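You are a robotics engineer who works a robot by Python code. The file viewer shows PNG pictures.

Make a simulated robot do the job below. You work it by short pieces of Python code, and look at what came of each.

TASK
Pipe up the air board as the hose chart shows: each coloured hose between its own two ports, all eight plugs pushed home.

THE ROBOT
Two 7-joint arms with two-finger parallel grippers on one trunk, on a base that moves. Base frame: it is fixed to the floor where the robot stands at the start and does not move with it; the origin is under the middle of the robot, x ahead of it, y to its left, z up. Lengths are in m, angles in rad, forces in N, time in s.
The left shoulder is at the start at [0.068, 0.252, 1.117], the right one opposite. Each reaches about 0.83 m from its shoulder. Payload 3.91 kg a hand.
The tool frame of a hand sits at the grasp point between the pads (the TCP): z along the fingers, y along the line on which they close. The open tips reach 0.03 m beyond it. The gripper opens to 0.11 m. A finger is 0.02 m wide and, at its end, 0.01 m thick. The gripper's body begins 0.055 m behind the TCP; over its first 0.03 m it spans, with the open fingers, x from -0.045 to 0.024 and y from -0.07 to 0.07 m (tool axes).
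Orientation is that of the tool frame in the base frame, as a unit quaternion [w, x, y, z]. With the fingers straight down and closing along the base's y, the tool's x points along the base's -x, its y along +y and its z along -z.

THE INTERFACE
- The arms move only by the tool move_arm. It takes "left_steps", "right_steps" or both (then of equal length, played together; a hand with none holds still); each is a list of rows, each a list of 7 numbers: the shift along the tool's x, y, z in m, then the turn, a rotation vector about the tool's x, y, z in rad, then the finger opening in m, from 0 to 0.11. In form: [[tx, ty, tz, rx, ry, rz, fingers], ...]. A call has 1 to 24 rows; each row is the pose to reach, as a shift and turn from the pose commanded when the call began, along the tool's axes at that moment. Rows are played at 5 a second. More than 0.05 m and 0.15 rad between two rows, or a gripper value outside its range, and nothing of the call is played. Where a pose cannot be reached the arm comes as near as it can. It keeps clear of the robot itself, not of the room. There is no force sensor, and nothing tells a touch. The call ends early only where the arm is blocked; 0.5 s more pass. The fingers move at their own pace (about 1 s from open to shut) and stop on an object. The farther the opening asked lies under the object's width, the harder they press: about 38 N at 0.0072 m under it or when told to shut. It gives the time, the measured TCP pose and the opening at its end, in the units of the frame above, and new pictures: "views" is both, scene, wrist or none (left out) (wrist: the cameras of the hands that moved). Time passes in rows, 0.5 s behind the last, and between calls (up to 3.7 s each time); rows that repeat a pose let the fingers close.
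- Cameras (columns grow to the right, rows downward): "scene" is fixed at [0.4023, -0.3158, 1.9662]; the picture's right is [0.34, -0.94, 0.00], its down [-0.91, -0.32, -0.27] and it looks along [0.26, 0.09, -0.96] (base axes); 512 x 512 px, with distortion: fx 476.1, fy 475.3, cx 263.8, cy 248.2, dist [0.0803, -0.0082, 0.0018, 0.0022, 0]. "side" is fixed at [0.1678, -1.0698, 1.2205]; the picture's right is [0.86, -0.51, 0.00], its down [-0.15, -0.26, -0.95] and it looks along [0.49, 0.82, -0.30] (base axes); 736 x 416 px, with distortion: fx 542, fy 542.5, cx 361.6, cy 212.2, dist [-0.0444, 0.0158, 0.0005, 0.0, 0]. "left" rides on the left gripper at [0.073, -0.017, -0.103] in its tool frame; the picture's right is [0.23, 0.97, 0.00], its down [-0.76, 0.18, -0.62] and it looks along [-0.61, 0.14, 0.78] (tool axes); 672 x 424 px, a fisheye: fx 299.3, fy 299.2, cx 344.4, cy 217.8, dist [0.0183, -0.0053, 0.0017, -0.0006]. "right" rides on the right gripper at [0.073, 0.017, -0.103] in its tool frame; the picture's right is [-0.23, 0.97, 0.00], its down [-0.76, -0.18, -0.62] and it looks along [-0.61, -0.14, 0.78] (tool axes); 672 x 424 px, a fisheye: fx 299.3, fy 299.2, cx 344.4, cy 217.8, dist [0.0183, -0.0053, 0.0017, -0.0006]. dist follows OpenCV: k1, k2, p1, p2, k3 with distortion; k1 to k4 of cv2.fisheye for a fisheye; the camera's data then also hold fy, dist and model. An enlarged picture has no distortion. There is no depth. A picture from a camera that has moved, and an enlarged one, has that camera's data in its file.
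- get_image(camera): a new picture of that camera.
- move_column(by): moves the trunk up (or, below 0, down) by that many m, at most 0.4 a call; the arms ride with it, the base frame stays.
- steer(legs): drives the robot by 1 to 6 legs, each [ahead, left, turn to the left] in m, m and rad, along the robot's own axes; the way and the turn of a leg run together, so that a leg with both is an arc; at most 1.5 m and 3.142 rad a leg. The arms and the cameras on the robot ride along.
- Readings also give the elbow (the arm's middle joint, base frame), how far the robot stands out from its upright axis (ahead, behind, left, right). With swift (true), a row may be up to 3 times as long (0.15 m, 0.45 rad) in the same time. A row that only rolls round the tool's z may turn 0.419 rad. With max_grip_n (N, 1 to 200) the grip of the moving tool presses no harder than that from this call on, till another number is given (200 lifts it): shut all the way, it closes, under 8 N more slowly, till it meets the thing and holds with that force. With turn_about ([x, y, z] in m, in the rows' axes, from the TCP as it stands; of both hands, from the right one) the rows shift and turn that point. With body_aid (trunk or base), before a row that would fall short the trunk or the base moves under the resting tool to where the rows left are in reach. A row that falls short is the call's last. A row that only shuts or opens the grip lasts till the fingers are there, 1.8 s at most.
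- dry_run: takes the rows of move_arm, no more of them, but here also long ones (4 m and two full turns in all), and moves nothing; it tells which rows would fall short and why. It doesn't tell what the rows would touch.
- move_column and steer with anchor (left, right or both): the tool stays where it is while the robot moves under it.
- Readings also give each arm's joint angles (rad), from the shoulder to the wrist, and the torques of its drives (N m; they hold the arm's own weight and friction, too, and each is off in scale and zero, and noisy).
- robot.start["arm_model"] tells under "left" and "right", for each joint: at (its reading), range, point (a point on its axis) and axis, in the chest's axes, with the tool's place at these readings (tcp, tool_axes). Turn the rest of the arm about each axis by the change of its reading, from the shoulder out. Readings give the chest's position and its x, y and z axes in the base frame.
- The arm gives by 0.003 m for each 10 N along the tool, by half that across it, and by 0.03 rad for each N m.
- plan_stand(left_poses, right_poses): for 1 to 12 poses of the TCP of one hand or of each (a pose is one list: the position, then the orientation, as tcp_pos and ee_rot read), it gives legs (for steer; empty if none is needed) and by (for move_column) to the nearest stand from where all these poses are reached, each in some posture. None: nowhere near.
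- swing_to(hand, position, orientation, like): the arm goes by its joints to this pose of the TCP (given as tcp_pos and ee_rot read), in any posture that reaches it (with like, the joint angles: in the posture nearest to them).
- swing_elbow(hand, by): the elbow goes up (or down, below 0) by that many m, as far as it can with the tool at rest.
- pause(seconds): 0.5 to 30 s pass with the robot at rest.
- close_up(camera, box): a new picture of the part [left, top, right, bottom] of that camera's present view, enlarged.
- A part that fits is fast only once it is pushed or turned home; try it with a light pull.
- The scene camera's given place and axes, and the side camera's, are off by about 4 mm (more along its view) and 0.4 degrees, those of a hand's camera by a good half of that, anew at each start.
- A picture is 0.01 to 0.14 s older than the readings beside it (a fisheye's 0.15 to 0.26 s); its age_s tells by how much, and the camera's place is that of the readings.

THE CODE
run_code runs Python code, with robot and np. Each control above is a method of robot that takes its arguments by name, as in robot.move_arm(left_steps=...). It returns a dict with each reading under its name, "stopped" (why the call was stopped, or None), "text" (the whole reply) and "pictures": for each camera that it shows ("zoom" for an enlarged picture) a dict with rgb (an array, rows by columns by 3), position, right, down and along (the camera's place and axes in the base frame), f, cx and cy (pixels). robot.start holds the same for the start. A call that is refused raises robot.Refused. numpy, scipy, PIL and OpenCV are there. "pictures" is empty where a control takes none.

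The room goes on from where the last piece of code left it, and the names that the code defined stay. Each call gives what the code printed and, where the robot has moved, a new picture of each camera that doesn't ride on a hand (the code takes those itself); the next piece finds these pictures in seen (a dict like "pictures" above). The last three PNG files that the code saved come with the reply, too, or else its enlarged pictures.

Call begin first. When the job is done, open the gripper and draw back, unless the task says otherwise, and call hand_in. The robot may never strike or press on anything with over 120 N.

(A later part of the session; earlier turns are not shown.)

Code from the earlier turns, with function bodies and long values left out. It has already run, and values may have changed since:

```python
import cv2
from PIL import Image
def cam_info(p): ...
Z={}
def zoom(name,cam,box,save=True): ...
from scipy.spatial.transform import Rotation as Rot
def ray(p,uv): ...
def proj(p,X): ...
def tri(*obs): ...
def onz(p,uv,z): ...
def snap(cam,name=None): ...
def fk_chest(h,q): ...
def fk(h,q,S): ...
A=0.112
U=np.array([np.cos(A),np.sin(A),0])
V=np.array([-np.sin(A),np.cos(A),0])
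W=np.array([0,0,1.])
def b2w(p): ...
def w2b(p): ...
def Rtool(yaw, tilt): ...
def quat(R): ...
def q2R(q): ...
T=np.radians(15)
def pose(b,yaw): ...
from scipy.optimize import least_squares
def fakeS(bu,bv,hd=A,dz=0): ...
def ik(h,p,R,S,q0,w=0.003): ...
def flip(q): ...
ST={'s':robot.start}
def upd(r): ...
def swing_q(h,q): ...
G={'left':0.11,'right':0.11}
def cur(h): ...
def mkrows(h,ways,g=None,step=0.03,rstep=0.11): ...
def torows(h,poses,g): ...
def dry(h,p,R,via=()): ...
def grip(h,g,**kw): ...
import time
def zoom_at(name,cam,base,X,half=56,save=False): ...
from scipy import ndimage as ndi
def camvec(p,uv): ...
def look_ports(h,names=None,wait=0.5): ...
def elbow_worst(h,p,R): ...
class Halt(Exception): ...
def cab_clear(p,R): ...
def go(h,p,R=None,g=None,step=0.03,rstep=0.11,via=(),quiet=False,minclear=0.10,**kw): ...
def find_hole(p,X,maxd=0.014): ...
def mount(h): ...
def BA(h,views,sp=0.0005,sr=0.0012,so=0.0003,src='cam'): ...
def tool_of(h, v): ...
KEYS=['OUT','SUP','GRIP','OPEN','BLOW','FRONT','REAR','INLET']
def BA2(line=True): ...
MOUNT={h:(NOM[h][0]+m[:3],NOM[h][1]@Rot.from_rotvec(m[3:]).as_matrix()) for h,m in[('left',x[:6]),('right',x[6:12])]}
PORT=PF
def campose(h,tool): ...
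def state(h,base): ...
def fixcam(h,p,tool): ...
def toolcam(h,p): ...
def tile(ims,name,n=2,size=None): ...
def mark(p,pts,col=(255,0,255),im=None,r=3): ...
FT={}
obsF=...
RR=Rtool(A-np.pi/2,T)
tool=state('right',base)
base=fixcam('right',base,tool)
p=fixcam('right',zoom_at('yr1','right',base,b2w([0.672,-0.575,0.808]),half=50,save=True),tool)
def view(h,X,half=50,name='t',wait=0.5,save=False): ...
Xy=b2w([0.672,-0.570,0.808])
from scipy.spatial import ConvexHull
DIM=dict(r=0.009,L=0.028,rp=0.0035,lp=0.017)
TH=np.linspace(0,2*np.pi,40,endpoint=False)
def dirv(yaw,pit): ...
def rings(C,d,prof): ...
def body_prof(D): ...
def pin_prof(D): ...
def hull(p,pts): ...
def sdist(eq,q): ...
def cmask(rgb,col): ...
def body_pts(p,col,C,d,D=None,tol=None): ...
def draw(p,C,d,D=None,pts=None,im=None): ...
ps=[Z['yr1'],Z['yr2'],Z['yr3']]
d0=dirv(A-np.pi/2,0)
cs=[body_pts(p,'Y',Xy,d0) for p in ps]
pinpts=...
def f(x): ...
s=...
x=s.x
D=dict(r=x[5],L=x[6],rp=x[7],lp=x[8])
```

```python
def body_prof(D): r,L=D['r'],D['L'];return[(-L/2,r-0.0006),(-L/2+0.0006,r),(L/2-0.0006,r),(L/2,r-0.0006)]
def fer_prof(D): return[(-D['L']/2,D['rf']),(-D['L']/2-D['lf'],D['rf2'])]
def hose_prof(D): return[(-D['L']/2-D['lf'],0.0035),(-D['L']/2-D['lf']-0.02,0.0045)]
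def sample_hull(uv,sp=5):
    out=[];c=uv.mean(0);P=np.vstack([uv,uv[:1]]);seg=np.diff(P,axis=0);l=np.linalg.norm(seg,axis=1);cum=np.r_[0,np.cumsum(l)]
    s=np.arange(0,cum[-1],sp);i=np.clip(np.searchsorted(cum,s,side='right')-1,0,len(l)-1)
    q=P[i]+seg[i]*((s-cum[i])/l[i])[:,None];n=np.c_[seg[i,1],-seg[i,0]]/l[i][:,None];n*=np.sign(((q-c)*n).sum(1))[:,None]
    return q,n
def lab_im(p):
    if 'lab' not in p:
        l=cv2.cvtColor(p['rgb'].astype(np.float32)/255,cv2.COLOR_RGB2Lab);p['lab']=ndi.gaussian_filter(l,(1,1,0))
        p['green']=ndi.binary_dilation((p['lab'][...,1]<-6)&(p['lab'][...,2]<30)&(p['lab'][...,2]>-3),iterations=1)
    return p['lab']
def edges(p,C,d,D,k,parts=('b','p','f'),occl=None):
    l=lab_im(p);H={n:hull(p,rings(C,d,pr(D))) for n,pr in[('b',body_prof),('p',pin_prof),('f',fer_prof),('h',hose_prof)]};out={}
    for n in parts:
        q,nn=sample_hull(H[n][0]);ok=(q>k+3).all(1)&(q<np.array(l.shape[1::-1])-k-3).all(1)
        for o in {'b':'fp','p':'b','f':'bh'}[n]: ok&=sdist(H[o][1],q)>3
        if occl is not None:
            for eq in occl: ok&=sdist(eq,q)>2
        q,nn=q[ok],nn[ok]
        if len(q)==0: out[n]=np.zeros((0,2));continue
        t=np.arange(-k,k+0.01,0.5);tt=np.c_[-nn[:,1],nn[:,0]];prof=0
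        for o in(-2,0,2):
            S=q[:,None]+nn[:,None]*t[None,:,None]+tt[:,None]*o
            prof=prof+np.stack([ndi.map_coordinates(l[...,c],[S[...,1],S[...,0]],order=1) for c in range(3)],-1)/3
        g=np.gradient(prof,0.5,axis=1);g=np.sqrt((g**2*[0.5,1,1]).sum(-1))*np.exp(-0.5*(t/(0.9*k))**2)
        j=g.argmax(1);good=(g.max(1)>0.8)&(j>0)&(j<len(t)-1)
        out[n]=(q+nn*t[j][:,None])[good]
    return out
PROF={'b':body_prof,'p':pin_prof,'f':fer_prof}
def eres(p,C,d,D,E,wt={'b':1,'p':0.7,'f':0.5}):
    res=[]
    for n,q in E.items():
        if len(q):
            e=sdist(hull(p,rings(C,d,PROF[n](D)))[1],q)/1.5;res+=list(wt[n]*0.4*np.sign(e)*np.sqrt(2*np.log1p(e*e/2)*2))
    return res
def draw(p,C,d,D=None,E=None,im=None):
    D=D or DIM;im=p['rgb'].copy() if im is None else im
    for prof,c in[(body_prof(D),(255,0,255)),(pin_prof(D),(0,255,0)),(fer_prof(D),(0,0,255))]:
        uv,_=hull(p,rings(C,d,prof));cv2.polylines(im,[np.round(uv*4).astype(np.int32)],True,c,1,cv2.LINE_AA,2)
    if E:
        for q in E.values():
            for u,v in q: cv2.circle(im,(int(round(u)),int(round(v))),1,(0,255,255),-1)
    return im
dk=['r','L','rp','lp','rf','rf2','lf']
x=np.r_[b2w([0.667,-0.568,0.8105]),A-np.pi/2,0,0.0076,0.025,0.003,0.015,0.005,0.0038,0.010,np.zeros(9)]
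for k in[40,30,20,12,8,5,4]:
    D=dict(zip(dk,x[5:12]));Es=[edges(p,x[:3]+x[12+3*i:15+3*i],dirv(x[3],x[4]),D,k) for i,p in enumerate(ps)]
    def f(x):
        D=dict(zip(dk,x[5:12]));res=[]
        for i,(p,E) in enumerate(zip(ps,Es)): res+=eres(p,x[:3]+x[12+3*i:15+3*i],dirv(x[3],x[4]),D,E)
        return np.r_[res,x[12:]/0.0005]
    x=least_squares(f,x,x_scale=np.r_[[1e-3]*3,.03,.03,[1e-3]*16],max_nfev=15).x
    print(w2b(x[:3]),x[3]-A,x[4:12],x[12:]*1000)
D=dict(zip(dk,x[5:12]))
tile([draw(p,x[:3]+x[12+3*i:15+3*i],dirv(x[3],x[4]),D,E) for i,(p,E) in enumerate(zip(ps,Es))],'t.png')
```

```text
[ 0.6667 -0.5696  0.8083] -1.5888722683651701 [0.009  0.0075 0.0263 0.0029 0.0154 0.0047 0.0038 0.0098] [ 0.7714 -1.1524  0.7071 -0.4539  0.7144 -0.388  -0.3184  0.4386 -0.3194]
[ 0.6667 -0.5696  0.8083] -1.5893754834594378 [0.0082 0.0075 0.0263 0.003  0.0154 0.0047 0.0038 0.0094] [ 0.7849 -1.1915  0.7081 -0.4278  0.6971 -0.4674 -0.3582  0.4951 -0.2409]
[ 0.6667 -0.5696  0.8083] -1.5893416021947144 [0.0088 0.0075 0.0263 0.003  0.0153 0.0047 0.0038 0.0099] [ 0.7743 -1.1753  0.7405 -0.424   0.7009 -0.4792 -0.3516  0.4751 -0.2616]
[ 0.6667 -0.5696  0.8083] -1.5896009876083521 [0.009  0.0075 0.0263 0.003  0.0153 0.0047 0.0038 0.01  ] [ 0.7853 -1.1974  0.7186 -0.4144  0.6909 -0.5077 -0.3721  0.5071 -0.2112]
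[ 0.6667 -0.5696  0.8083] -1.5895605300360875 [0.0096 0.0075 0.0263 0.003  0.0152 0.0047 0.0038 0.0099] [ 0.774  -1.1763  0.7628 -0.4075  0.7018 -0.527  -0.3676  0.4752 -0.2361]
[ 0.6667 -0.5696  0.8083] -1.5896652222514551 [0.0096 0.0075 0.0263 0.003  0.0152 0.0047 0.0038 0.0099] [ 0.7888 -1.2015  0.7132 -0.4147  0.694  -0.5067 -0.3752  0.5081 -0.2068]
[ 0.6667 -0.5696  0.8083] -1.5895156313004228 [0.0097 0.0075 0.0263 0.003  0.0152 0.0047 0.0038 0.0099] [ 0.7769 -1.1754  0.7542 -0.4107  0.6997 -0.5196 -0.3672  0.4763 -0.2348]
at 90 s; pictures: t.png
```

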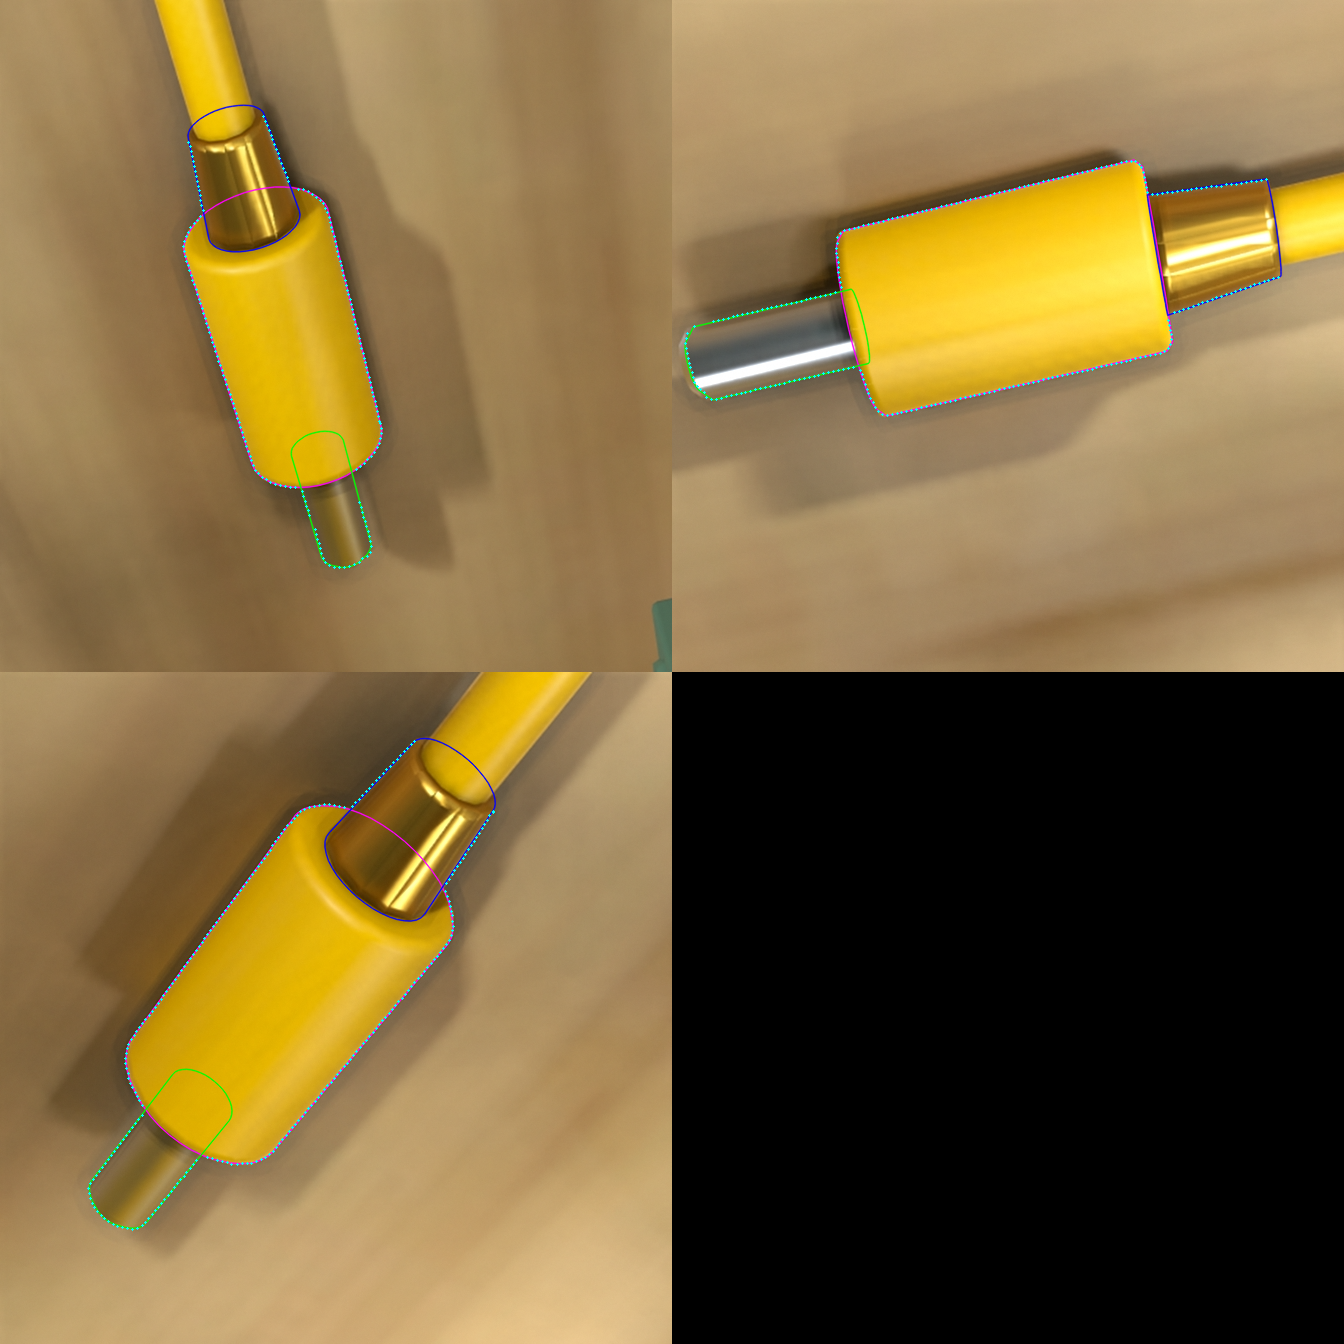

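```python
DIM=dict(r=0.0075,L=0.0262,rp=0.003,lp=0.0158,rf=0.0047,rf2=0.0038,lf=0.010)
ZP=0.8085;T=np.radians(8);RI=Rtool(A,T)
def fitplug(ps,C,yaw,pit=0.0,sz=0.001,sp=0.02,ks=(40,30,20,12,8,5,4),occl=None,z0=None,parts=('b','p','f')):
    if isinstance(ps,dict): ps=[ps]
    x=np.r_[C,yaw,pit];z0=C[2] if z0 is None else z0
    for k in ks:
        Es=[edges(p,x[:3],dirv(x[3],x[4]),DIM,k,parts,occl(p) if occl else None) for p in ps]
        def f(x):
            res=[]
            for p,E in zip(ps,Es): res+=eres(p,x[:3],dirv(x[3],x[4]),DIM,E)
            return np.r_[res,(x[2]-z0)/sz,(x[4]-pit)/sp]
        s=least_squares(f,x,x_scale=np.r_[[1e-3]*3,.03,.03],max_nfev=15);x=s.x
    n=sum(len(q) for E in Es for q in E.values());ims=[draw(p,x[:3],dirv(x[3],x[4]),DIM,E) for p,E in zip(ps,Es)]
    return x,ims,(n,round(2*s.cost/max(n,1),3))
def rel(h,tool,p,R=None,g=None,step=0.01,hold=0,**kw):
    # relative move from the best estimate 'tool' of the present pose to p,R
    p0,R0=tool;R=R0 if R is None else R;g=G[h] if g is None else g;G[h]=g
    t=R0.T@(p-p0);rv=Rot.from_matrix(R0.T@R).as_rotvec()
    n=int(max(1,np.ceil(np.linalg.norm(t)/step),np.ceil(np.linalg.norm(rv)/0.08)))
    rows=[[*map(float,t*i/n),*map(float,rv*i/n),float(g)] for i in range(1,n+1)];rows+=[rows[-1]]*hold
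    r=upd(robot.move_arm(**{h+'_steps':rows},**kw))
    if r.get('stopped'): raise Halt(r['stopped'])
    return r
def grasp_pose(C,yaw,back=0.001,dz=0.024):
    R=Rtool(yaw,T);return np.array([C[0],C[1],ZP])-dirv(yaw,0)*back-R[:,2]*dz/np.cos(T),R
def in_tool(tool,C,d): return tool[1].T@(C-tool[0]),tool[1].T@d
C=x[:3].copy();yaw=x[3];h='right'
pg,Rg=grasp_pose(C,yaw)
go(h,pg+[0,0,0.03],Rg,g=0.036,via=[(b2w([0.66,-0.56,0.88]),Rtool(A-1.2,T))])
p=view(h,C,50);xf,ims,q=fitplug(p,np.r_[C[:2],ZP],yaw);print(w2b(xf[:3]),xf[3]-A,xf[4],q)
pg,Rg=grasp_pose(xf[:3],xf[3]);rel(h,p['tool'],pg+[0,0,0.002],Rg)
p=view(h,C,50);xf,ims2,q=fitplug(p,np.r_[xf[:2],ZP],xf[3],sz=0.003);print(w2b(xf[:3]),xf[3]-A,xf[4],q,in_tool(p['tool'],xf[:3],dirv(*xf[3:])),w2b(p['tool'][0]))
tile(ims+ims2,'t.png')
```

```text
right at [ 0.6651 -0.567   0.8636] err [-1.5 -2.   1.1] rot [ 0.002  0.002 -0.004] g 0.0354 elb [ 0.5119 -0.8077  1.0667] q [1.758, 0.323, -1.484, 1.457, -1.871, 1.67, -0.419]
[ 0.6671 -0.5705  0.8089] -1.5875185918117118 -0.004019908115537701 (218, np.float64(0.036))
[ 0.6676 -0.5702  0.8088] -1.5881872702697315 -0.0071387578180170325 (248, np.float64(0.047)) (array([-0.0001,  0.    ,  0.0261]), array([-0.9885, -0.0042,  0.1511])) [ 0.6676 -0.5663  0.8346]
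at 93 s; pictures: scene, side, t.png
```

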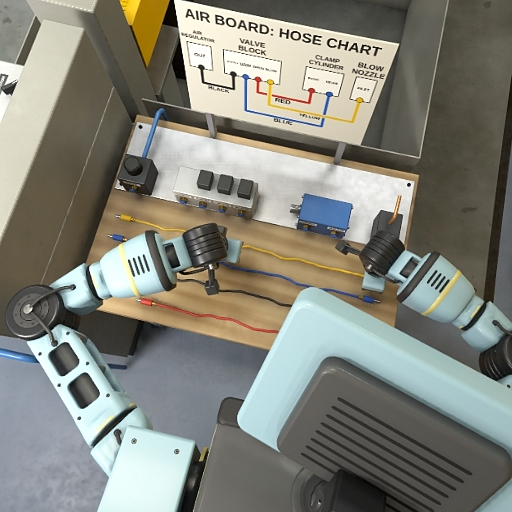

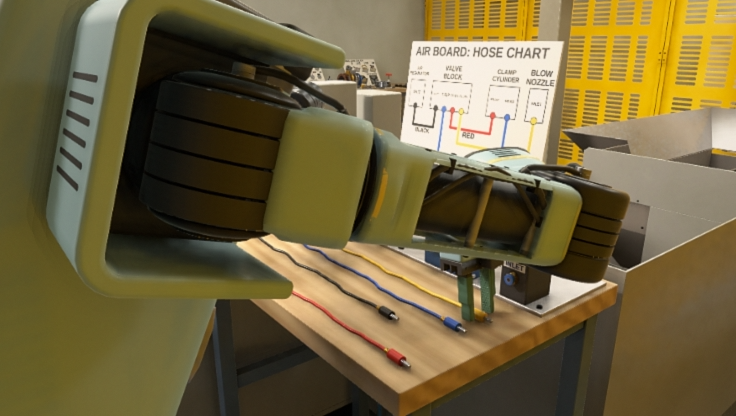

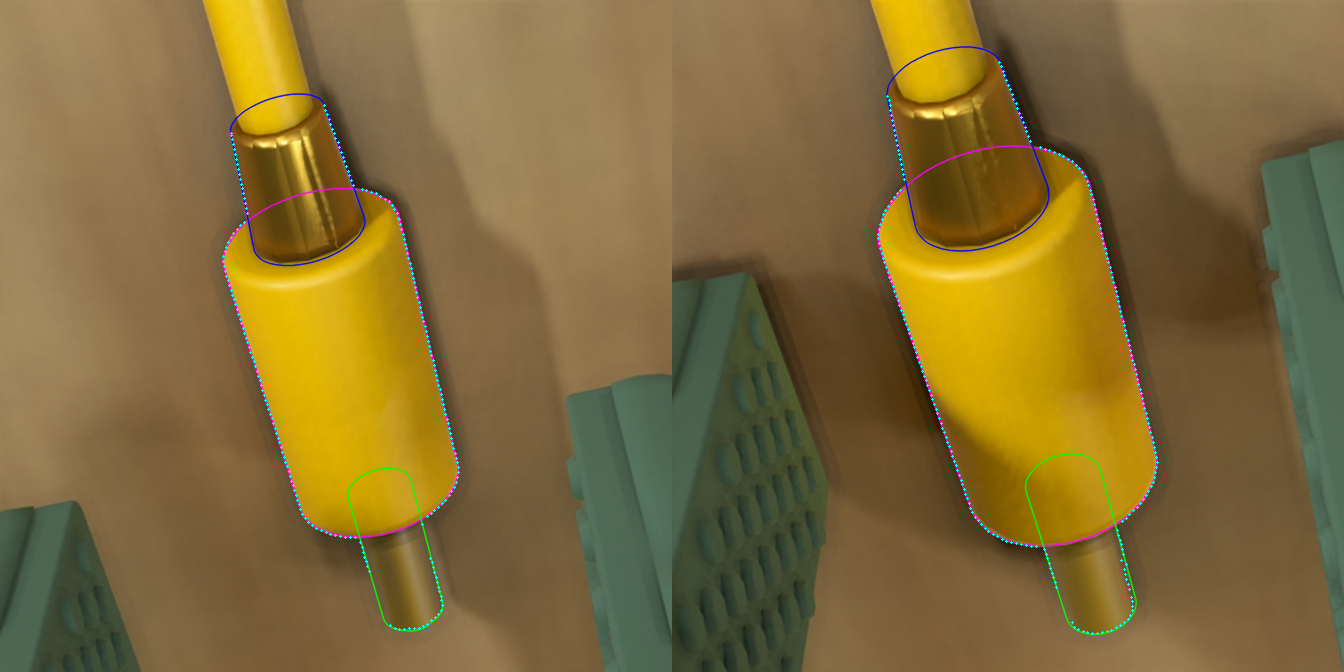

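```python
pg,Rg=grasp_pose(xf[:3],xf[3]);rel(h,p['tool'],pg,Rg)
grip(h,0.0)
HELD={}
def finger_occl(h,w):
    def oc(p):
        out=[]
        for s in(-1,1):
            P=np.array([[x,s*(w/2+y)+0.0003,z] for x in(-0.0105,0.0105) for y in(0.0,0.011) for z in(0.029,-0.02)])
            if s*MOUNT[h][0][1]>0: out.append(hull(p,P)[1])
        return out
    return oc
def held(h,C0=None,d0=None,name='t',ks=(25,15,10,6,4,4)):
    # plug pose in a 'level' tool frame (x fwd along plug, z up)
    Rl=Rtool(0,T);tool=(np.zeros(3),Rl)
    C0=Rl@np.array([-0.001,0,0.0242]) if C0 is None else C0
    base=fixcam(h,snap(h),tool);p=fixcam(h,zoom_at(name,h,base,C0+[0.004,0,0],half=50),tool)
    w=ST['s'][h+'_grip_width']
    def oc(q):
        s=np.sign(MOUNT[h][0][1]);P=np.array([[x,s*(0.0068+y),z] for x in(-0.0105,0.0105) for y in(0.0,0.011) for z in(0.029,-0.02)])
        return [hull(q,P@Rl.T)[1]]
    x,ims,q=fitplug(p,C0,0.0,0.0,sz=0.003,sp=0.05,ks=ks,occl=oc)
    d=dirv(*x[3:]);tip=x[:3]+d*(DIM['L']/2+DIM['lp'])
    HELD[h]=dict(C=Rl.T@x[:3],d=Rl.T@d,tip=Rl.T@tip,x=x)
    print('held C',np.round(HELD[h]['C']*1000,2),'tip(level)',np.round(tip*1000,2),'yaw,pit',np.round(x[3:],4),q,'w',w);return ims[0]
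upd(robot.pause(seconds=0.5))
i1=held(h)
go(h,cur(h)[0]+[0,0,0.05],Rg);upd(robot.pause(seconds=0.5))
i2=held(h);tile([i1,i2],'t.png');snap('right','r1');
```

```text
grip 0.0133
held C [-0.69  0.78 23.56] tip(level) [ 32.86   0.99 -22.93] yaw,pit [0.0074 0.0105] (151, np.float64(0.109)) w 0.0133
right at [ 0.6658 -0.5643  0.884 ] err [-0.8  1.5  1.7] rot [0.003 0.002 0.006] g 0.0133 elb [ 0.5097 -0.8044  1.0777] q [1.787, 0.321, -1.468, 1.47, -1.847, 1.702, -0.424]
held C [-1.46  0.53 25.18] tip(level) [ 33.84   0.77 -24.07] yaw,pit [0.0083 0.023 ] (154, np.float64(0.185)) w 0.0133
at 97 s; pictures: scene, side, t.png, r1.png
```

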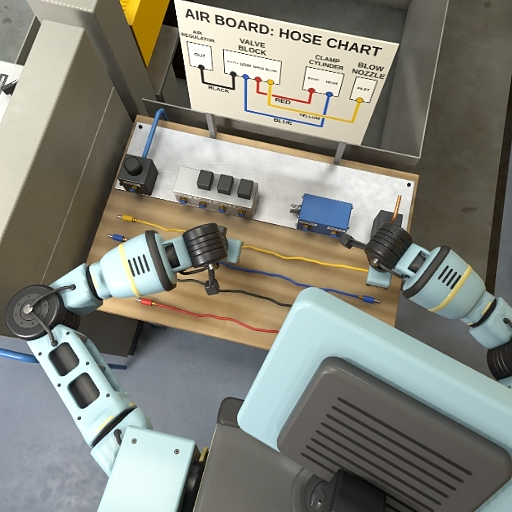

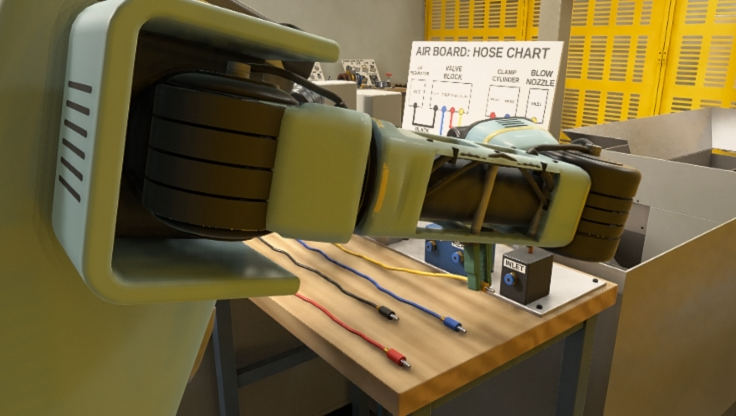

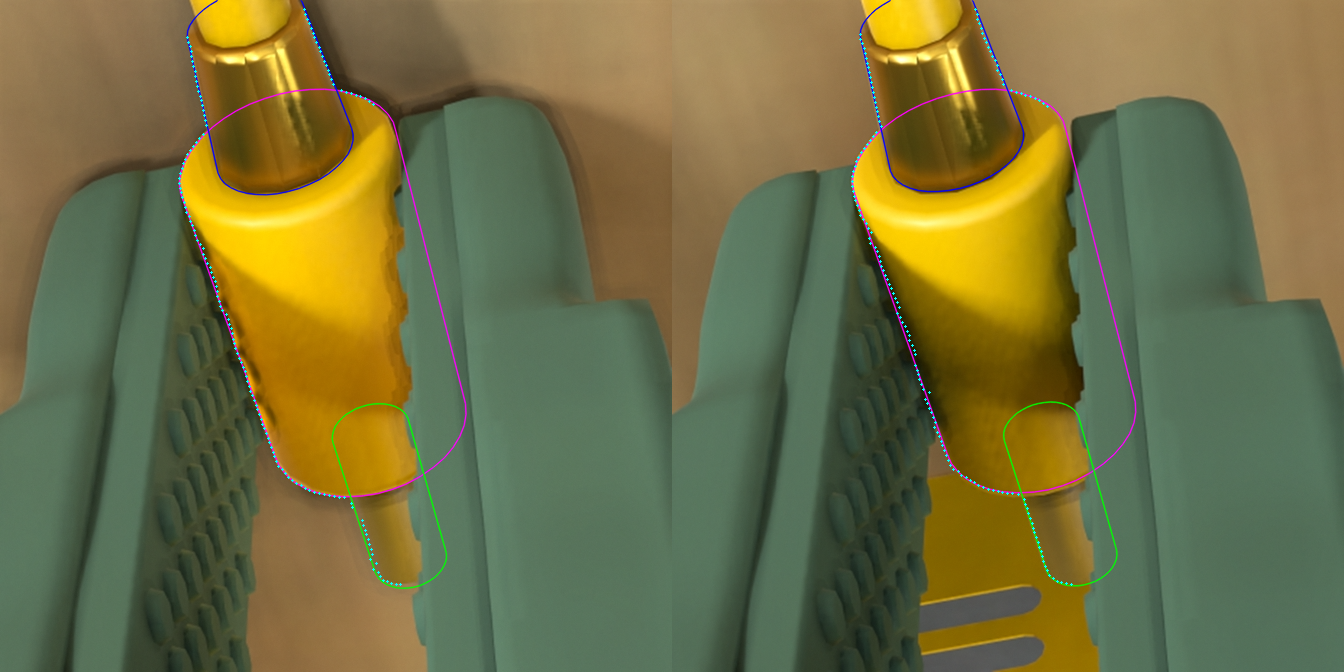

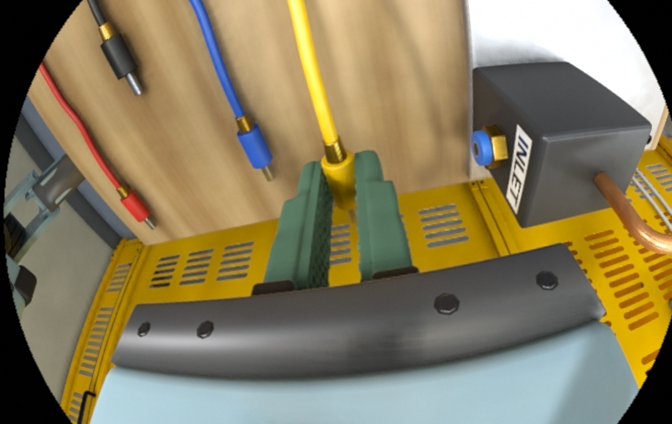

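```python
Rl=Rtool(0,T);Cl=Rl@np.array([-0.0008,0.0007,0.0237]);dl=dirv(0.005,0.003)
HELD['right']=dict(C=Rl.T@Cl,d=Rl.T@dl,tip=Rl.T@(Cl+dl*0.0289))
def pose_for_tip(h,port,gap,R=None):
    R=RI if R is None else R
    return PORT[port]-U*gap-R@HELD[h]['tip'],R
pS,RS=pose_for_tip('right','INLET',0.014)
print(w2b(pS))
go('right',pS,RS,via=[(b2w([0.66,-0.57,0.885]),Rtool(A-0.7,T))],step=0.015,rstep=0.08)
base_l=snap('left')
def px(h,tool,X): return proj(fixcam(h,base_l if h=='left' else Z['r1'],tool),X)[0]
for b,yw,tl in [([0.68,-0.36,0.92],-0.45,25),([0.69,-0.35,0.92],-0.4,35),([0.69,-0.37,0.93],-0.5,30)]:
    R=Rtool(A+yw,np.radians(tl));c=campose('left',(b2w(b),R))[0];d=w2b(PORT['INLET']-c)
    print(px('left',(b2w(b),R),PORT['INLET']),w2b(c),np.degrees(np.arctan2(d[1],d[0])),np.degrees(np.arcsin(d[2]/np.linalg.norm(d))),ik('left',b2w(b),R,ST['s'],ST['s']['left_joint angles'])[:3])
```

```text
[ 0.687  -0.5728  0.8744]
right at [ 0.6872 -0.5756  0.8724] err [ 0.5 -2.8 -2. ] rot [-0.007 -0.005 -0.004] g 0.0133 elb [ 0.506  -0.8367  1.0921] q [1.841, 0.426, -1.581, 1.552, -1.866, 1.431, -1.986]
[158.4289 180.7548] [ 0.571  -0.3248  0.9841] -56.60079856594461 -24.18995946599616 (array([ 1.9767,  0.6406, -1.6855,  1.8613, -1.9738,  1.1457, -2.2764]), np.float64(1.1963151403905164e-05), np.float64(0.6519941594982335))
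[141.9571 145.2277] [ 0.5707 -0.3166  0.9634] -57.40560953232712 -20.33416273354246 (array([ 1.9198,  0.7095, -1.6704,  1.9385, -2.2092,  1.0661, -2.1404]), np.float64(1.837872818663624e-05), np.float64(0.574812485942356))
[172.0921 157.7925] [ 0.5784 -0.3269  0.984 ] -57.58504787051013 -24.59354171346308 (array([ 1.9792,  0.6443, -1.6818,  1.8674, -2.0274,  1.0761, -2.2956]), np.float64(1.2494509033183137e-05), np.float64(0.6458401616634757))
at 102 s; pictures: scene, side
```

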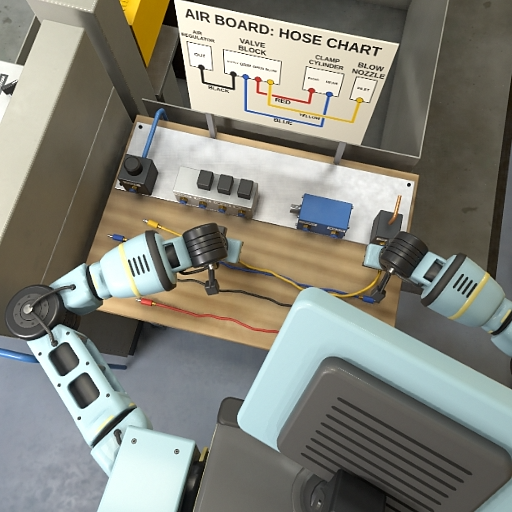

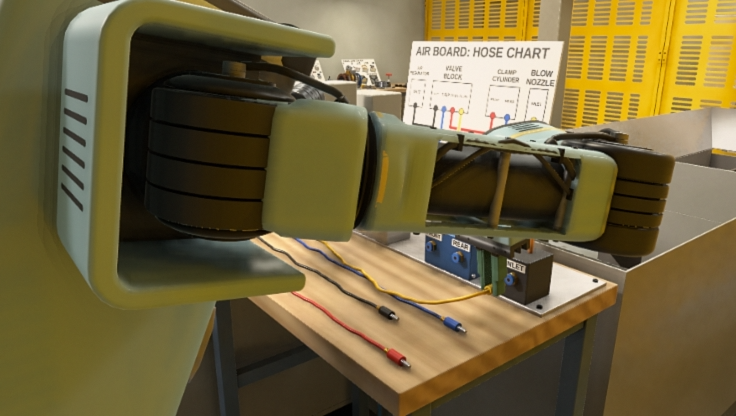

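```python
go('left',b2w([0.72,-0.32,0.925]),Rtool(A-0.5,np.radians(33)),g=0.0)
upd(robot.pause(seconds=0.5))
pa=view('right',PORT['INLET']-U*0.018,50,'a',wait=0);pb=view('left',PORT['INLET']-U*0.018,28,'b',wait=0)
def pred(h,tool): return tool[0]+tool[1]@HELD[h]['C'],tool[1]@HELD[h]['d']
def ring(X,r,n=U): return rings(X,n,[(0,r)])
def drawport(p,X,im):
    for r in(0.0042,0.0088): cv2.polylines(im,[np.round(proj(p,ring(X,r))*4).astype(np.int32)],True,(255,0,0),1,cv2.LINE_AA,2)
    return im
C,d=pred('right',pa['tool'])
tile([drawport(p,PORT['INLET'],draw(p,C,d)) for p in(pa,pb)],'t.png');Image.fromarray(pb['base']['rgb']).save('u.png')
```

```text
left at [ 0.7213 -0.3216  0.9247] err [ 1.4 -1.5 -0.3] rot [ 0.003 -0.001  0.003] g 0.0002 elb [ 0.4501 -0.0206  1.086 ] q [1.758, 0.742, -1.421, 1.806, -2.091, 1.103, -2.52]
at 107 s; pictures: scene, side, t.png, u.png
```

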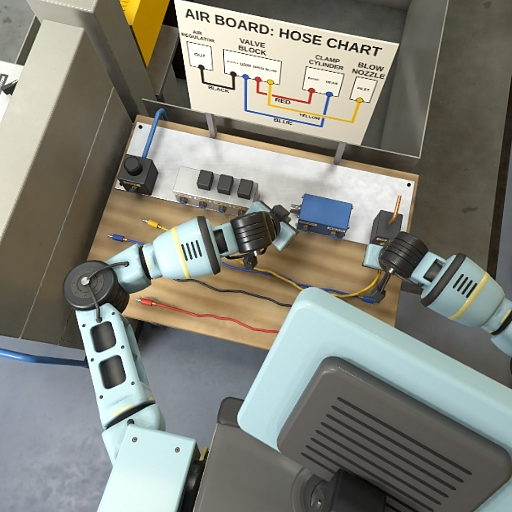

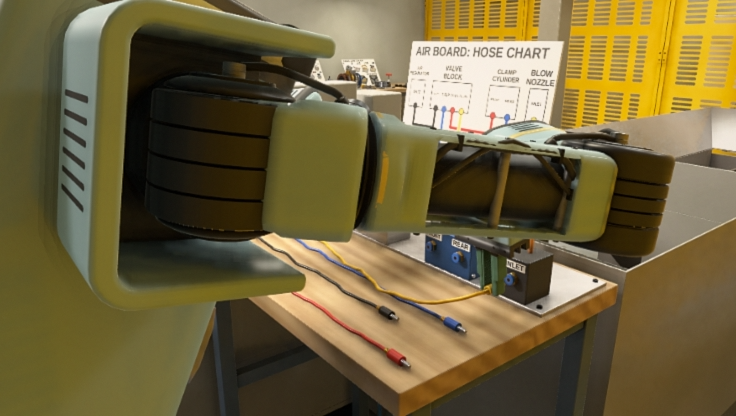

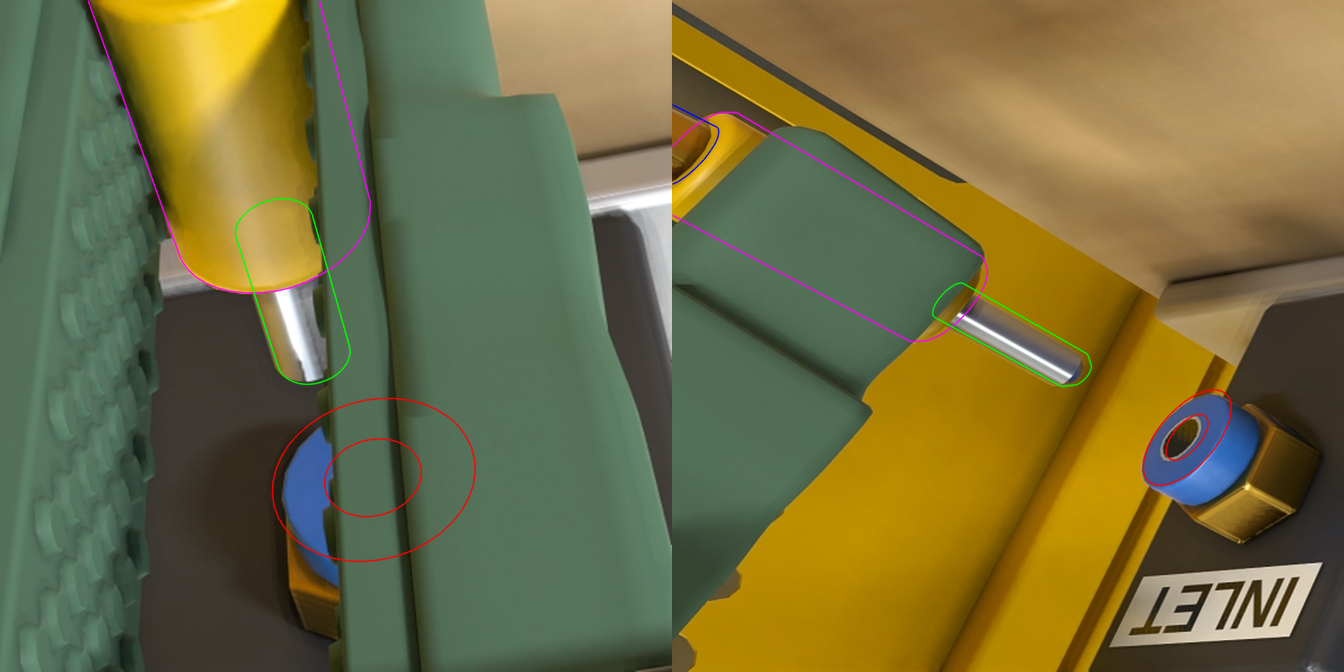

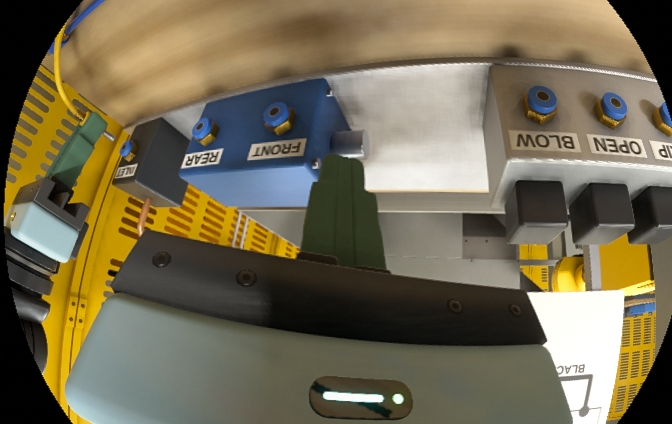

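```python
def blue_edges(p,X,R0=0.008,tol=0.0016):
    l=lab_im(p);im=ndi.gaussian_filter(p['rgb'].astype(float),(0.8,0.8,0))
    uv,eq=hull(p,rings(X,U,[(0,R0),(0.005,R0)]));q,nn=sample_hull(uv,4)
    k=tol*p['f']/((X-p['position'])@p['along']);t=np.arange(-k,k,0.5)
    front=sdist(hull(p,ring(X,R0))[1],q)>-1;front&=sdist(hull(p,ring(X,R0))[1],q)<3
    q,nn=q[front],nn[front];S=q[:,None]+nn[:,None]*t[None,:,None]
    b=ndi.map_coordinates(-l[...,2],[S[...,1],S[...,0]],order=1);gr=ndi.map_coordinates(p['green'].astype(float),[S[...,1],S[...,0]],order=0)
    g=-np.gradient(b,0.5,axis=1);j=g.argmax(1);out=[]
    for i in range(len(q)):
        a,c=max(j[i]-8,0),min(j[i]+10,len(t))
        if g[i,j[i]]>1.5 and b[i,a]>12 and gr[i,a:c].max()==0 and 4<j[i]<len(t)-4: out.append(S[i,j[i]])
    return np.array(out).reshape(-1,2)
def movecam(p,e,tool):
    Rr=Rot.from_rotvec(e[3:]).as_matrix();q=dict(p)
    q.update(position=tool[0]+e[:3]+Rr@(p['position']-tool[0]),right=Rr@p['right'],down=Rr@p['down'],along=Rr@p['along']);return q
def holes(h,base,tool,names,maxn=3):
    out=[]
    for k in names:
        X=PORT[k];c=X-base['position']
        if c@base['along']/np.linalg.norm(c)<0.55: continue
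        u,v=proj(base,X)[0]
        if v>270: continue
        p=zoom_at('t',h,base,X,half=30)
        if p is None: continue
        p=fixcam(h,p,tool);b=find_hole(p,X,0.004)
        if b: out.append((k,p,np.array(b[1])))
        if len(out)>=maxn: break
    return out
ho=holes('left',pb['base'],pb['tool'],['INLET','REAR','FRONT','BLOW','OPEN'],5)
for k,p,uv in ho:
    X=PORT[k];o,d=ray(p,uv);X=o+d*np.linalg.norm(X-o);E=blue_edges(p,X)
    s=least_squares(lambda r:sdist(hull(p,ring(X,r[0]))[1],E),[0.008],x_scale=1e-3,loss='soft_l1');print(k,w2b(X-PORT[k])*1000,len(E),s.x,np.std(s.fun))
```

```text
INLET [-0.4218 -0.3925  0.5116] 38 [0.0078] 2.732050872076447
REAR [-0.2702 -0.5392  0.4932] 65 [0.008] 3.4006623458036778
FRONT [-0.1683 -0.6429  0.3769] 82 [0.0081] 3.7346913091682676
BLOW [ 0.1472 -0.1577  0.0763] 58 [0.0082] 3.8381160215988643
OPEN [0.1045 0.0113 0.1213] 67 [0.0082] 2.6860425426686536
at 107 s; pictures: 287_zoom.png, 288_zoom.png, 289_zoom.png
```

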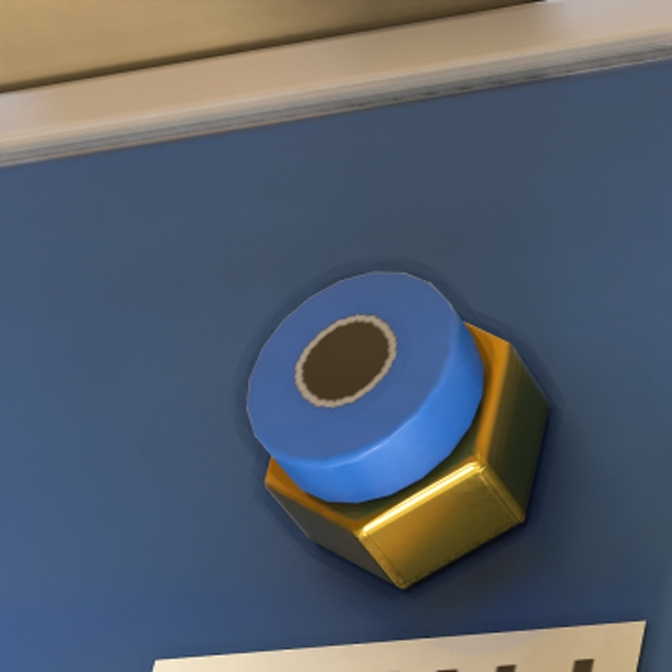

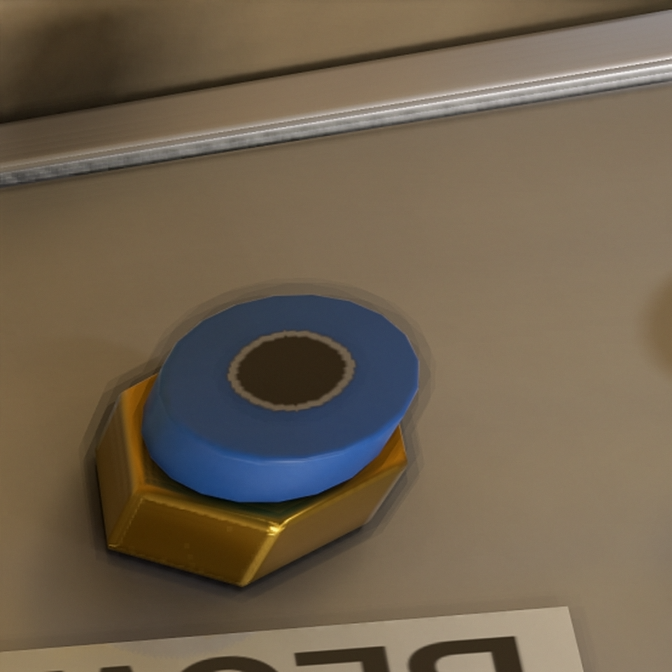

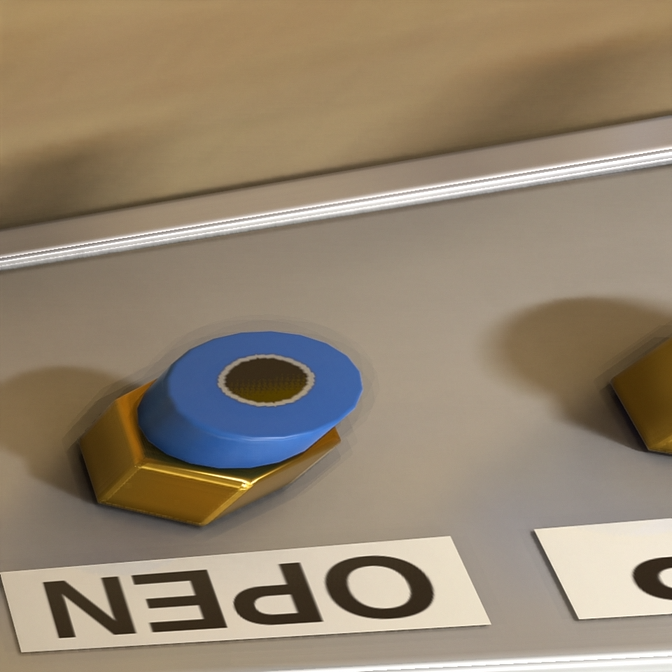

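```python
Es=[]
for k,p,uv in ho:
    X=PORT[k];o,d=ray(p,uv);X=o+d*np.linalg.norm(X-o);Es.append((p,X,blue_edges(p,X)))
s=least_squares(lambda r:np.concatenate([sdist(hull(p,ring(X+U*r[1],r[0]))[1],E) for p,X,E in Es]),[0.008,0],x_scale=1e-3,loss='soft_l1');print(s.x*1000,np.std(s.fun));RR0,RD=s.x
OTHER={'left':'right','right':'left'};FILLED=set();OBS={}
def near_ports(port,n=8): return sorted([k for k in KEYS if k not in FILLED],key=lambda k:np.linalg.norm(PORT[k]-PORT[port]))[:n]
def rob(e,c=1.5): e=np.asarray(e)/c;return np.sign(e)*np.sqrt(4*np.log1p(e*e/2))
def measure(h,port,fresh=False,wait=0.5,show=True,ks=(16,10,6,4),nw=2):
    o=OTHER[h];X=PORT[port]
    pa=view(h,X-U*0.020,56,'a',wait=wait)
    Cp,dp=pred(h,pa['tool']);tipp=Cp+dp*0.029
    ha=holes(h,pa['base'],pa['tool'],near_ports(port,4),nw)
    if fresh or o not in OBS:
        base=snap(o);tool=state(o,base);base=fixcam(o,base,tool);OBS[o]=(tool,base)
    tool,base=OBS[o]
    pb=fixcam(o,zoom_at('b',o,base,(X+Cp)/2+U*0.004,half=30 if np.linalg.norm(X-base['position'])>0.27 else 40),tool);pb['tool']=tool
    hb=holes(o,base,tool,near_ports(port,5),3)
    H=HELD[h];Rl=Rtool(0,T);Cl=Rl@H['C'];dl=Rl@H['d'];y0,p0=np.arctan2(dl[1],dl[0]),np.arcsin(dl[2])
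    def unpack(x):
        ta=(pa['tool'][0]+x[:3],Rot.from_rotvec(x[3:6]).as_matrix()@pa['tool'][1])
        Ct=Rl.T@(Cl+x[12:15]);dt=Rl.T@dirv(y0+x[15],p0+x[16])
        return ta,ta[0]+ta[1]@Ct,ta[1]@dt,Ct,dt
    def foc(ta,near):
        out=[]
        for s in([np.sign(MOUNT[h][0][1])] if near else[-1,1]):
            P=np.array([[x,s*(0.0066+y),z] for x in(-0.0115,0.0115) for y in(0.0,0.0115) for z in(0.029,-0.02)]);out.append(P@ta[1].T+ta[0])
        return out
    x=np.zeros(17);sig=np.r_[[0.001]*3,[0.002]*3,[0.001]*3,[0.002]*3,0.001,0.0005,0.001,0.01,0.02]
    def base_res(x):
        res=list(x/sig)
        for hs,e,tl in[(ha,x[:6],pa['tool']),(hb,x[6:12],tool)]:
            for k,p,uv in hs: res+=list(rob((proj(movecam(p,e,tl),PORT[k])[0]-uv)/p['f']/0.0004,1))
        return res
    x=least_squares(base_res,x,x_scale=sig).x
    for k in ks:
        ta,C,d,_,_=unpack(x);qa=movecam(pa,x[:6],pa['tool']);qb=movecam(pb,x[6:12],tool);qa['lab']=lab_im(pa);qb['lab']=lab_im(pb);qa['green']=pa['green'];qb['green']=pb['green']
        Ea=edges(qa,C,d,DIM,max(4,k//2),occl=[hull(qa,P)[1] for P in foc(ta,True)])
        Eb=edges(qb,C,d,DIM,k,occl=[hull(qb,P)[1] for P in foc(ta,False) if (P.mean(0)-C)@(qb['position']-C)>0])
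        Ba=blue_edges(qa,X+U*RD,RR0,0.0012 if k>6 else 0.0008);Bb=blue_edges(qb,X+U*RD,RR0,0.0012 if k>6 else 0.0008)
        for nm,Bx,q in(('a',Ba,qa),('b',Bb,qb)):
            if len(Bx):
                ok=(sdist(hull(q,rings(C,d,pin_prof(DIM)))[1],Bx)>4)&(sdist(hull(q,rings(C,d,body_prof(DIM)))[1],Bx)>4)
                if nm=='a': Ba=Bx[ok]
                else: Bb=Bx[ok]
        def f(x):
            ta,C,d,_,_=unpack(x);qa=movecam(pa,x[:6],pa['tool']);qb=movecam(pb,x[6:12],tool);res=base_res(x)
            res+=eres(qa,C,d,DIM,Ea)+eres(qb,C,d,DIM,Eb,{'b':0.7,'p':1.2,'f':0.7})
            for q,Bx in((qa,Ba),(qb,Bb)):
                if len(Bx): res+=list(0.35*rob(sdist(hull(q,ring(X+U*RD,RR0))[1],Bx)))
            return np.array(res)
        x=least_squares(f,x,x_scale=sig,max_nfev=8).x
    ta,C,d,Ct,dt=unpack(x);tip=C+d*(DIM['L']/2+DIM['lp']);off=w2b(tip-X);db=w2b(d)
    print(port,'tip-port mm',np.round(off*1000,2),'dir v,z',np.round(db[1:],4),'| pose corr',np.round(w2b(x[:3])*1000,1),np.round(w2b(x[6:9])*1000,1),'held corr',np.round(x[12:]*1000,1),[k for k,_,_ in ha],[k for k,_,_ in hb],len(Ba),len(Bb),{k:len(v) for k,v in Eb.items()})
    ims=[]
    for p,e,tl,E,Bx in((pa,x[:6],pa['tool'],Ea,Ba),(pb,x[6:12],tool,Eb,Bb)):
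        q=movecam(p,e,tl);im=draw(q,C,d,DIM,E)
        for r,dd in((0.0038,0),(RR0,RD)): cv2.polylines(im,[np.round(proj(q,ring(X+U*dd,r))*4).astype(np.int32)],True,(255,0,0),1,cv2.LINE_AA,2)
        for u,v in Bx: cv2.circle(im,(int(u),int(v)),1,(255,255,255),-1)
        ims.append(im)
    if show: tile(ims,'m.png')
    return dict(h=h,port=port,tool=ta,C=C,d=d,tip=tip,off=off,Ct=Ct,dt=dt,ims=ims,raw=[pa['rgb'],pb['rgb']])
t0=time.time();M=measure('right','INLET',fresh=True,wait=0);print(time.time()-t0)
```

```text
[8.6672 0.6333] 0.6935676508228154
INLET tip-port mm [-13.33  -3.14  -2.21] dir v,z [-0.0108 -0.0014] | pose corr [ 0.1 -0.8 -0.3] [ 0.1  0.6 -0.4] held corr [ 0.2 -0.  -0.1 -9.8 -9.4] ['REAR', 'FRONT'] ['INLET', 'REAR', 'FRONT'] 28 37 {'b': 10, 'p': 52, 'f': 9}
29.308698654174805
at 107 s; pictures: m.png
```

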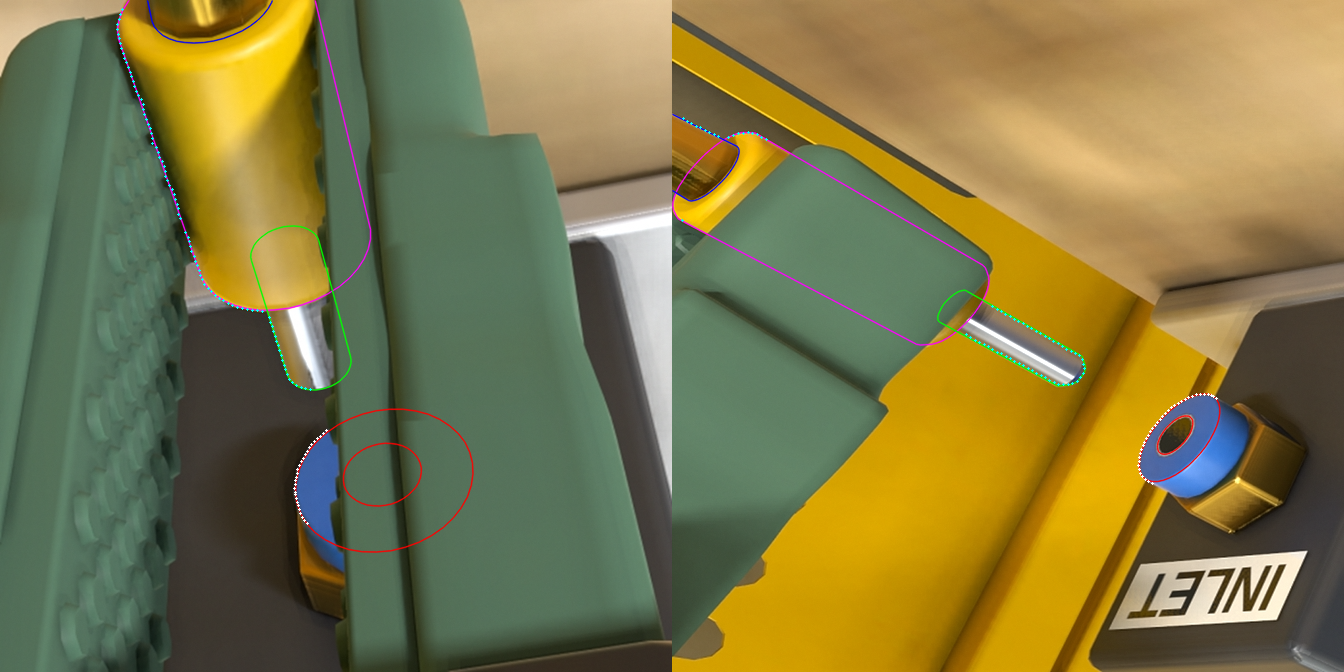

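```python
def align(M,gap,rot=True,hold=1,step=0.006):
    h=M['h'];p0,R0=M['tool'];X=PORT[M['port']]
    HELD[h]=dict(C=M['Ct'],d=M['dt'],tip=M['Ct']+M['dt']*(DIM['L']/2+DIM['lp']))
    R=R0
    if rot:
        ax=np.cross(M['d'],U);R=Rot.from_rotvec(ax).as_matrix()@R0
    p=X-U*gap-R@HELD[h]['tip']
    return rel(h,(p0,R0),p,R,step=step,hold=hold)
align(M,0.003);M=measure('right','INLET')
```

```text
INLET tip-port mm [-3.78  0.06  0.72] dir v,z [-0.0039  0.0005] | pose corr [-0.1 -1.  -0.5] [ 0.5  0.5 -0.5] held corr [-0.1 -0.  -0.1 -1.3  3.3] ['REAR', 'FRONT'] ['REAR', 'FRONT', 'BLOW'] 14 20 {'b': 17, 'p': 49, 'f': 26}
at 108 s; pictures: scene, side, m.png
```

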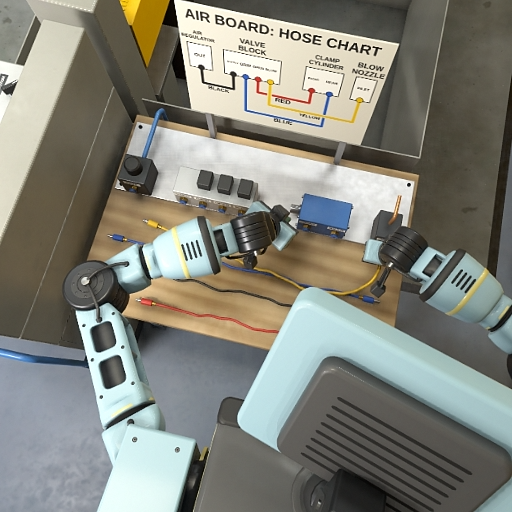

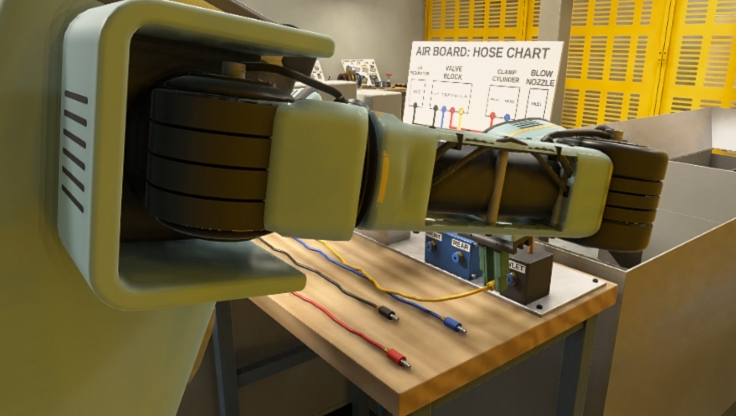

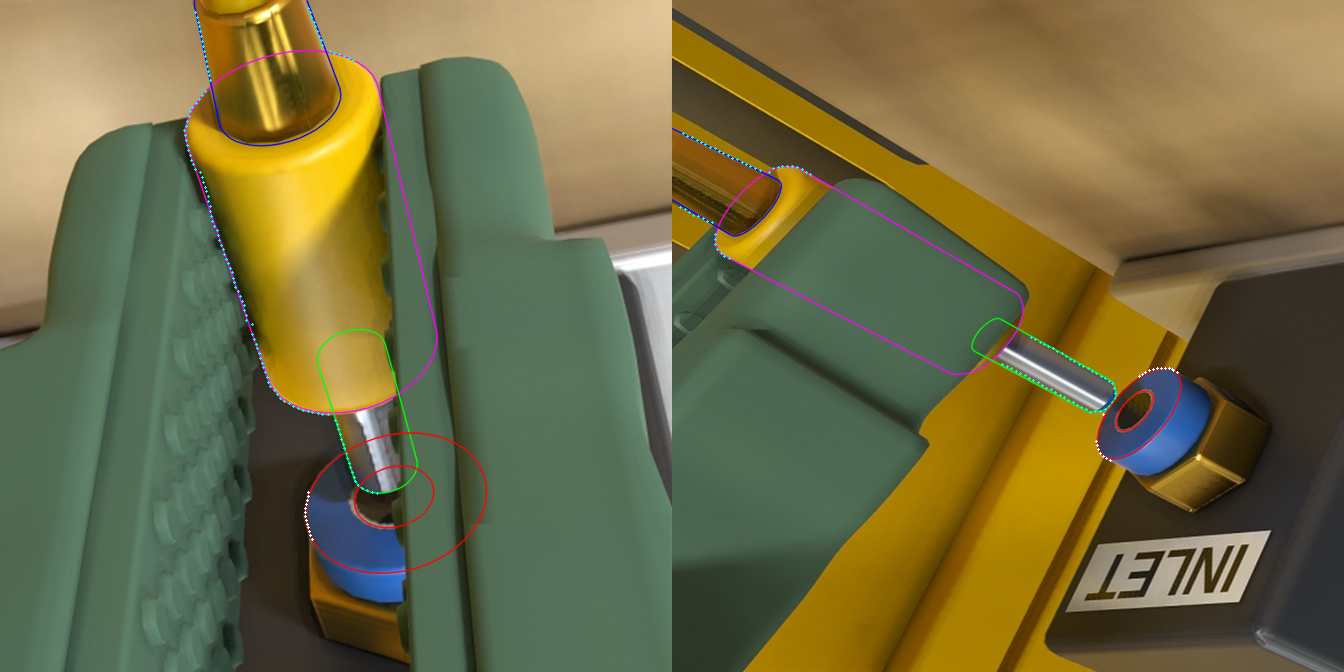

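```python
align(M,0.001,rot=False);M=measure('right','INLET');i0=M['ims']
def push(h,dist,tool=None,step=0.002,hold=1,side=(0,0)):
    tool=tool or cur(h);return rel(h,tool,tool[0]+U*dist+V*side[0]+W*side[1],step=step,hold=hold)
print(ST['s']['right_joint torques'])
if np.hypot(*M['off'][1:])<0.0007:
    align(M,-0.005,rot=False,step=0.002);print(ST['s']['right_joint torques']);M=measure('right','INLET');tile(i0+M['ims'],'m.png')
```

```text
INLET tip-port mm [-0.67  0.81 -0.97] dir v,z [-0.0034  0.0004] | pose corr [-0.4 -1.1 -0.1] [ 0.5  0.5 -0.5] held corr [-0.2  0.   0.2  0.3 -1.3] ['REAR', 'FRONT'] ['REAR', 'FRONT', 'BLOW'] 8 12 {'b': 18, 'p': 48, 'f': 32}
[19.15, -1.07, 7.56, 1.74, -0.23, -0.09, -0.08]
at 110 s; pictures: scene, side, m.png
```

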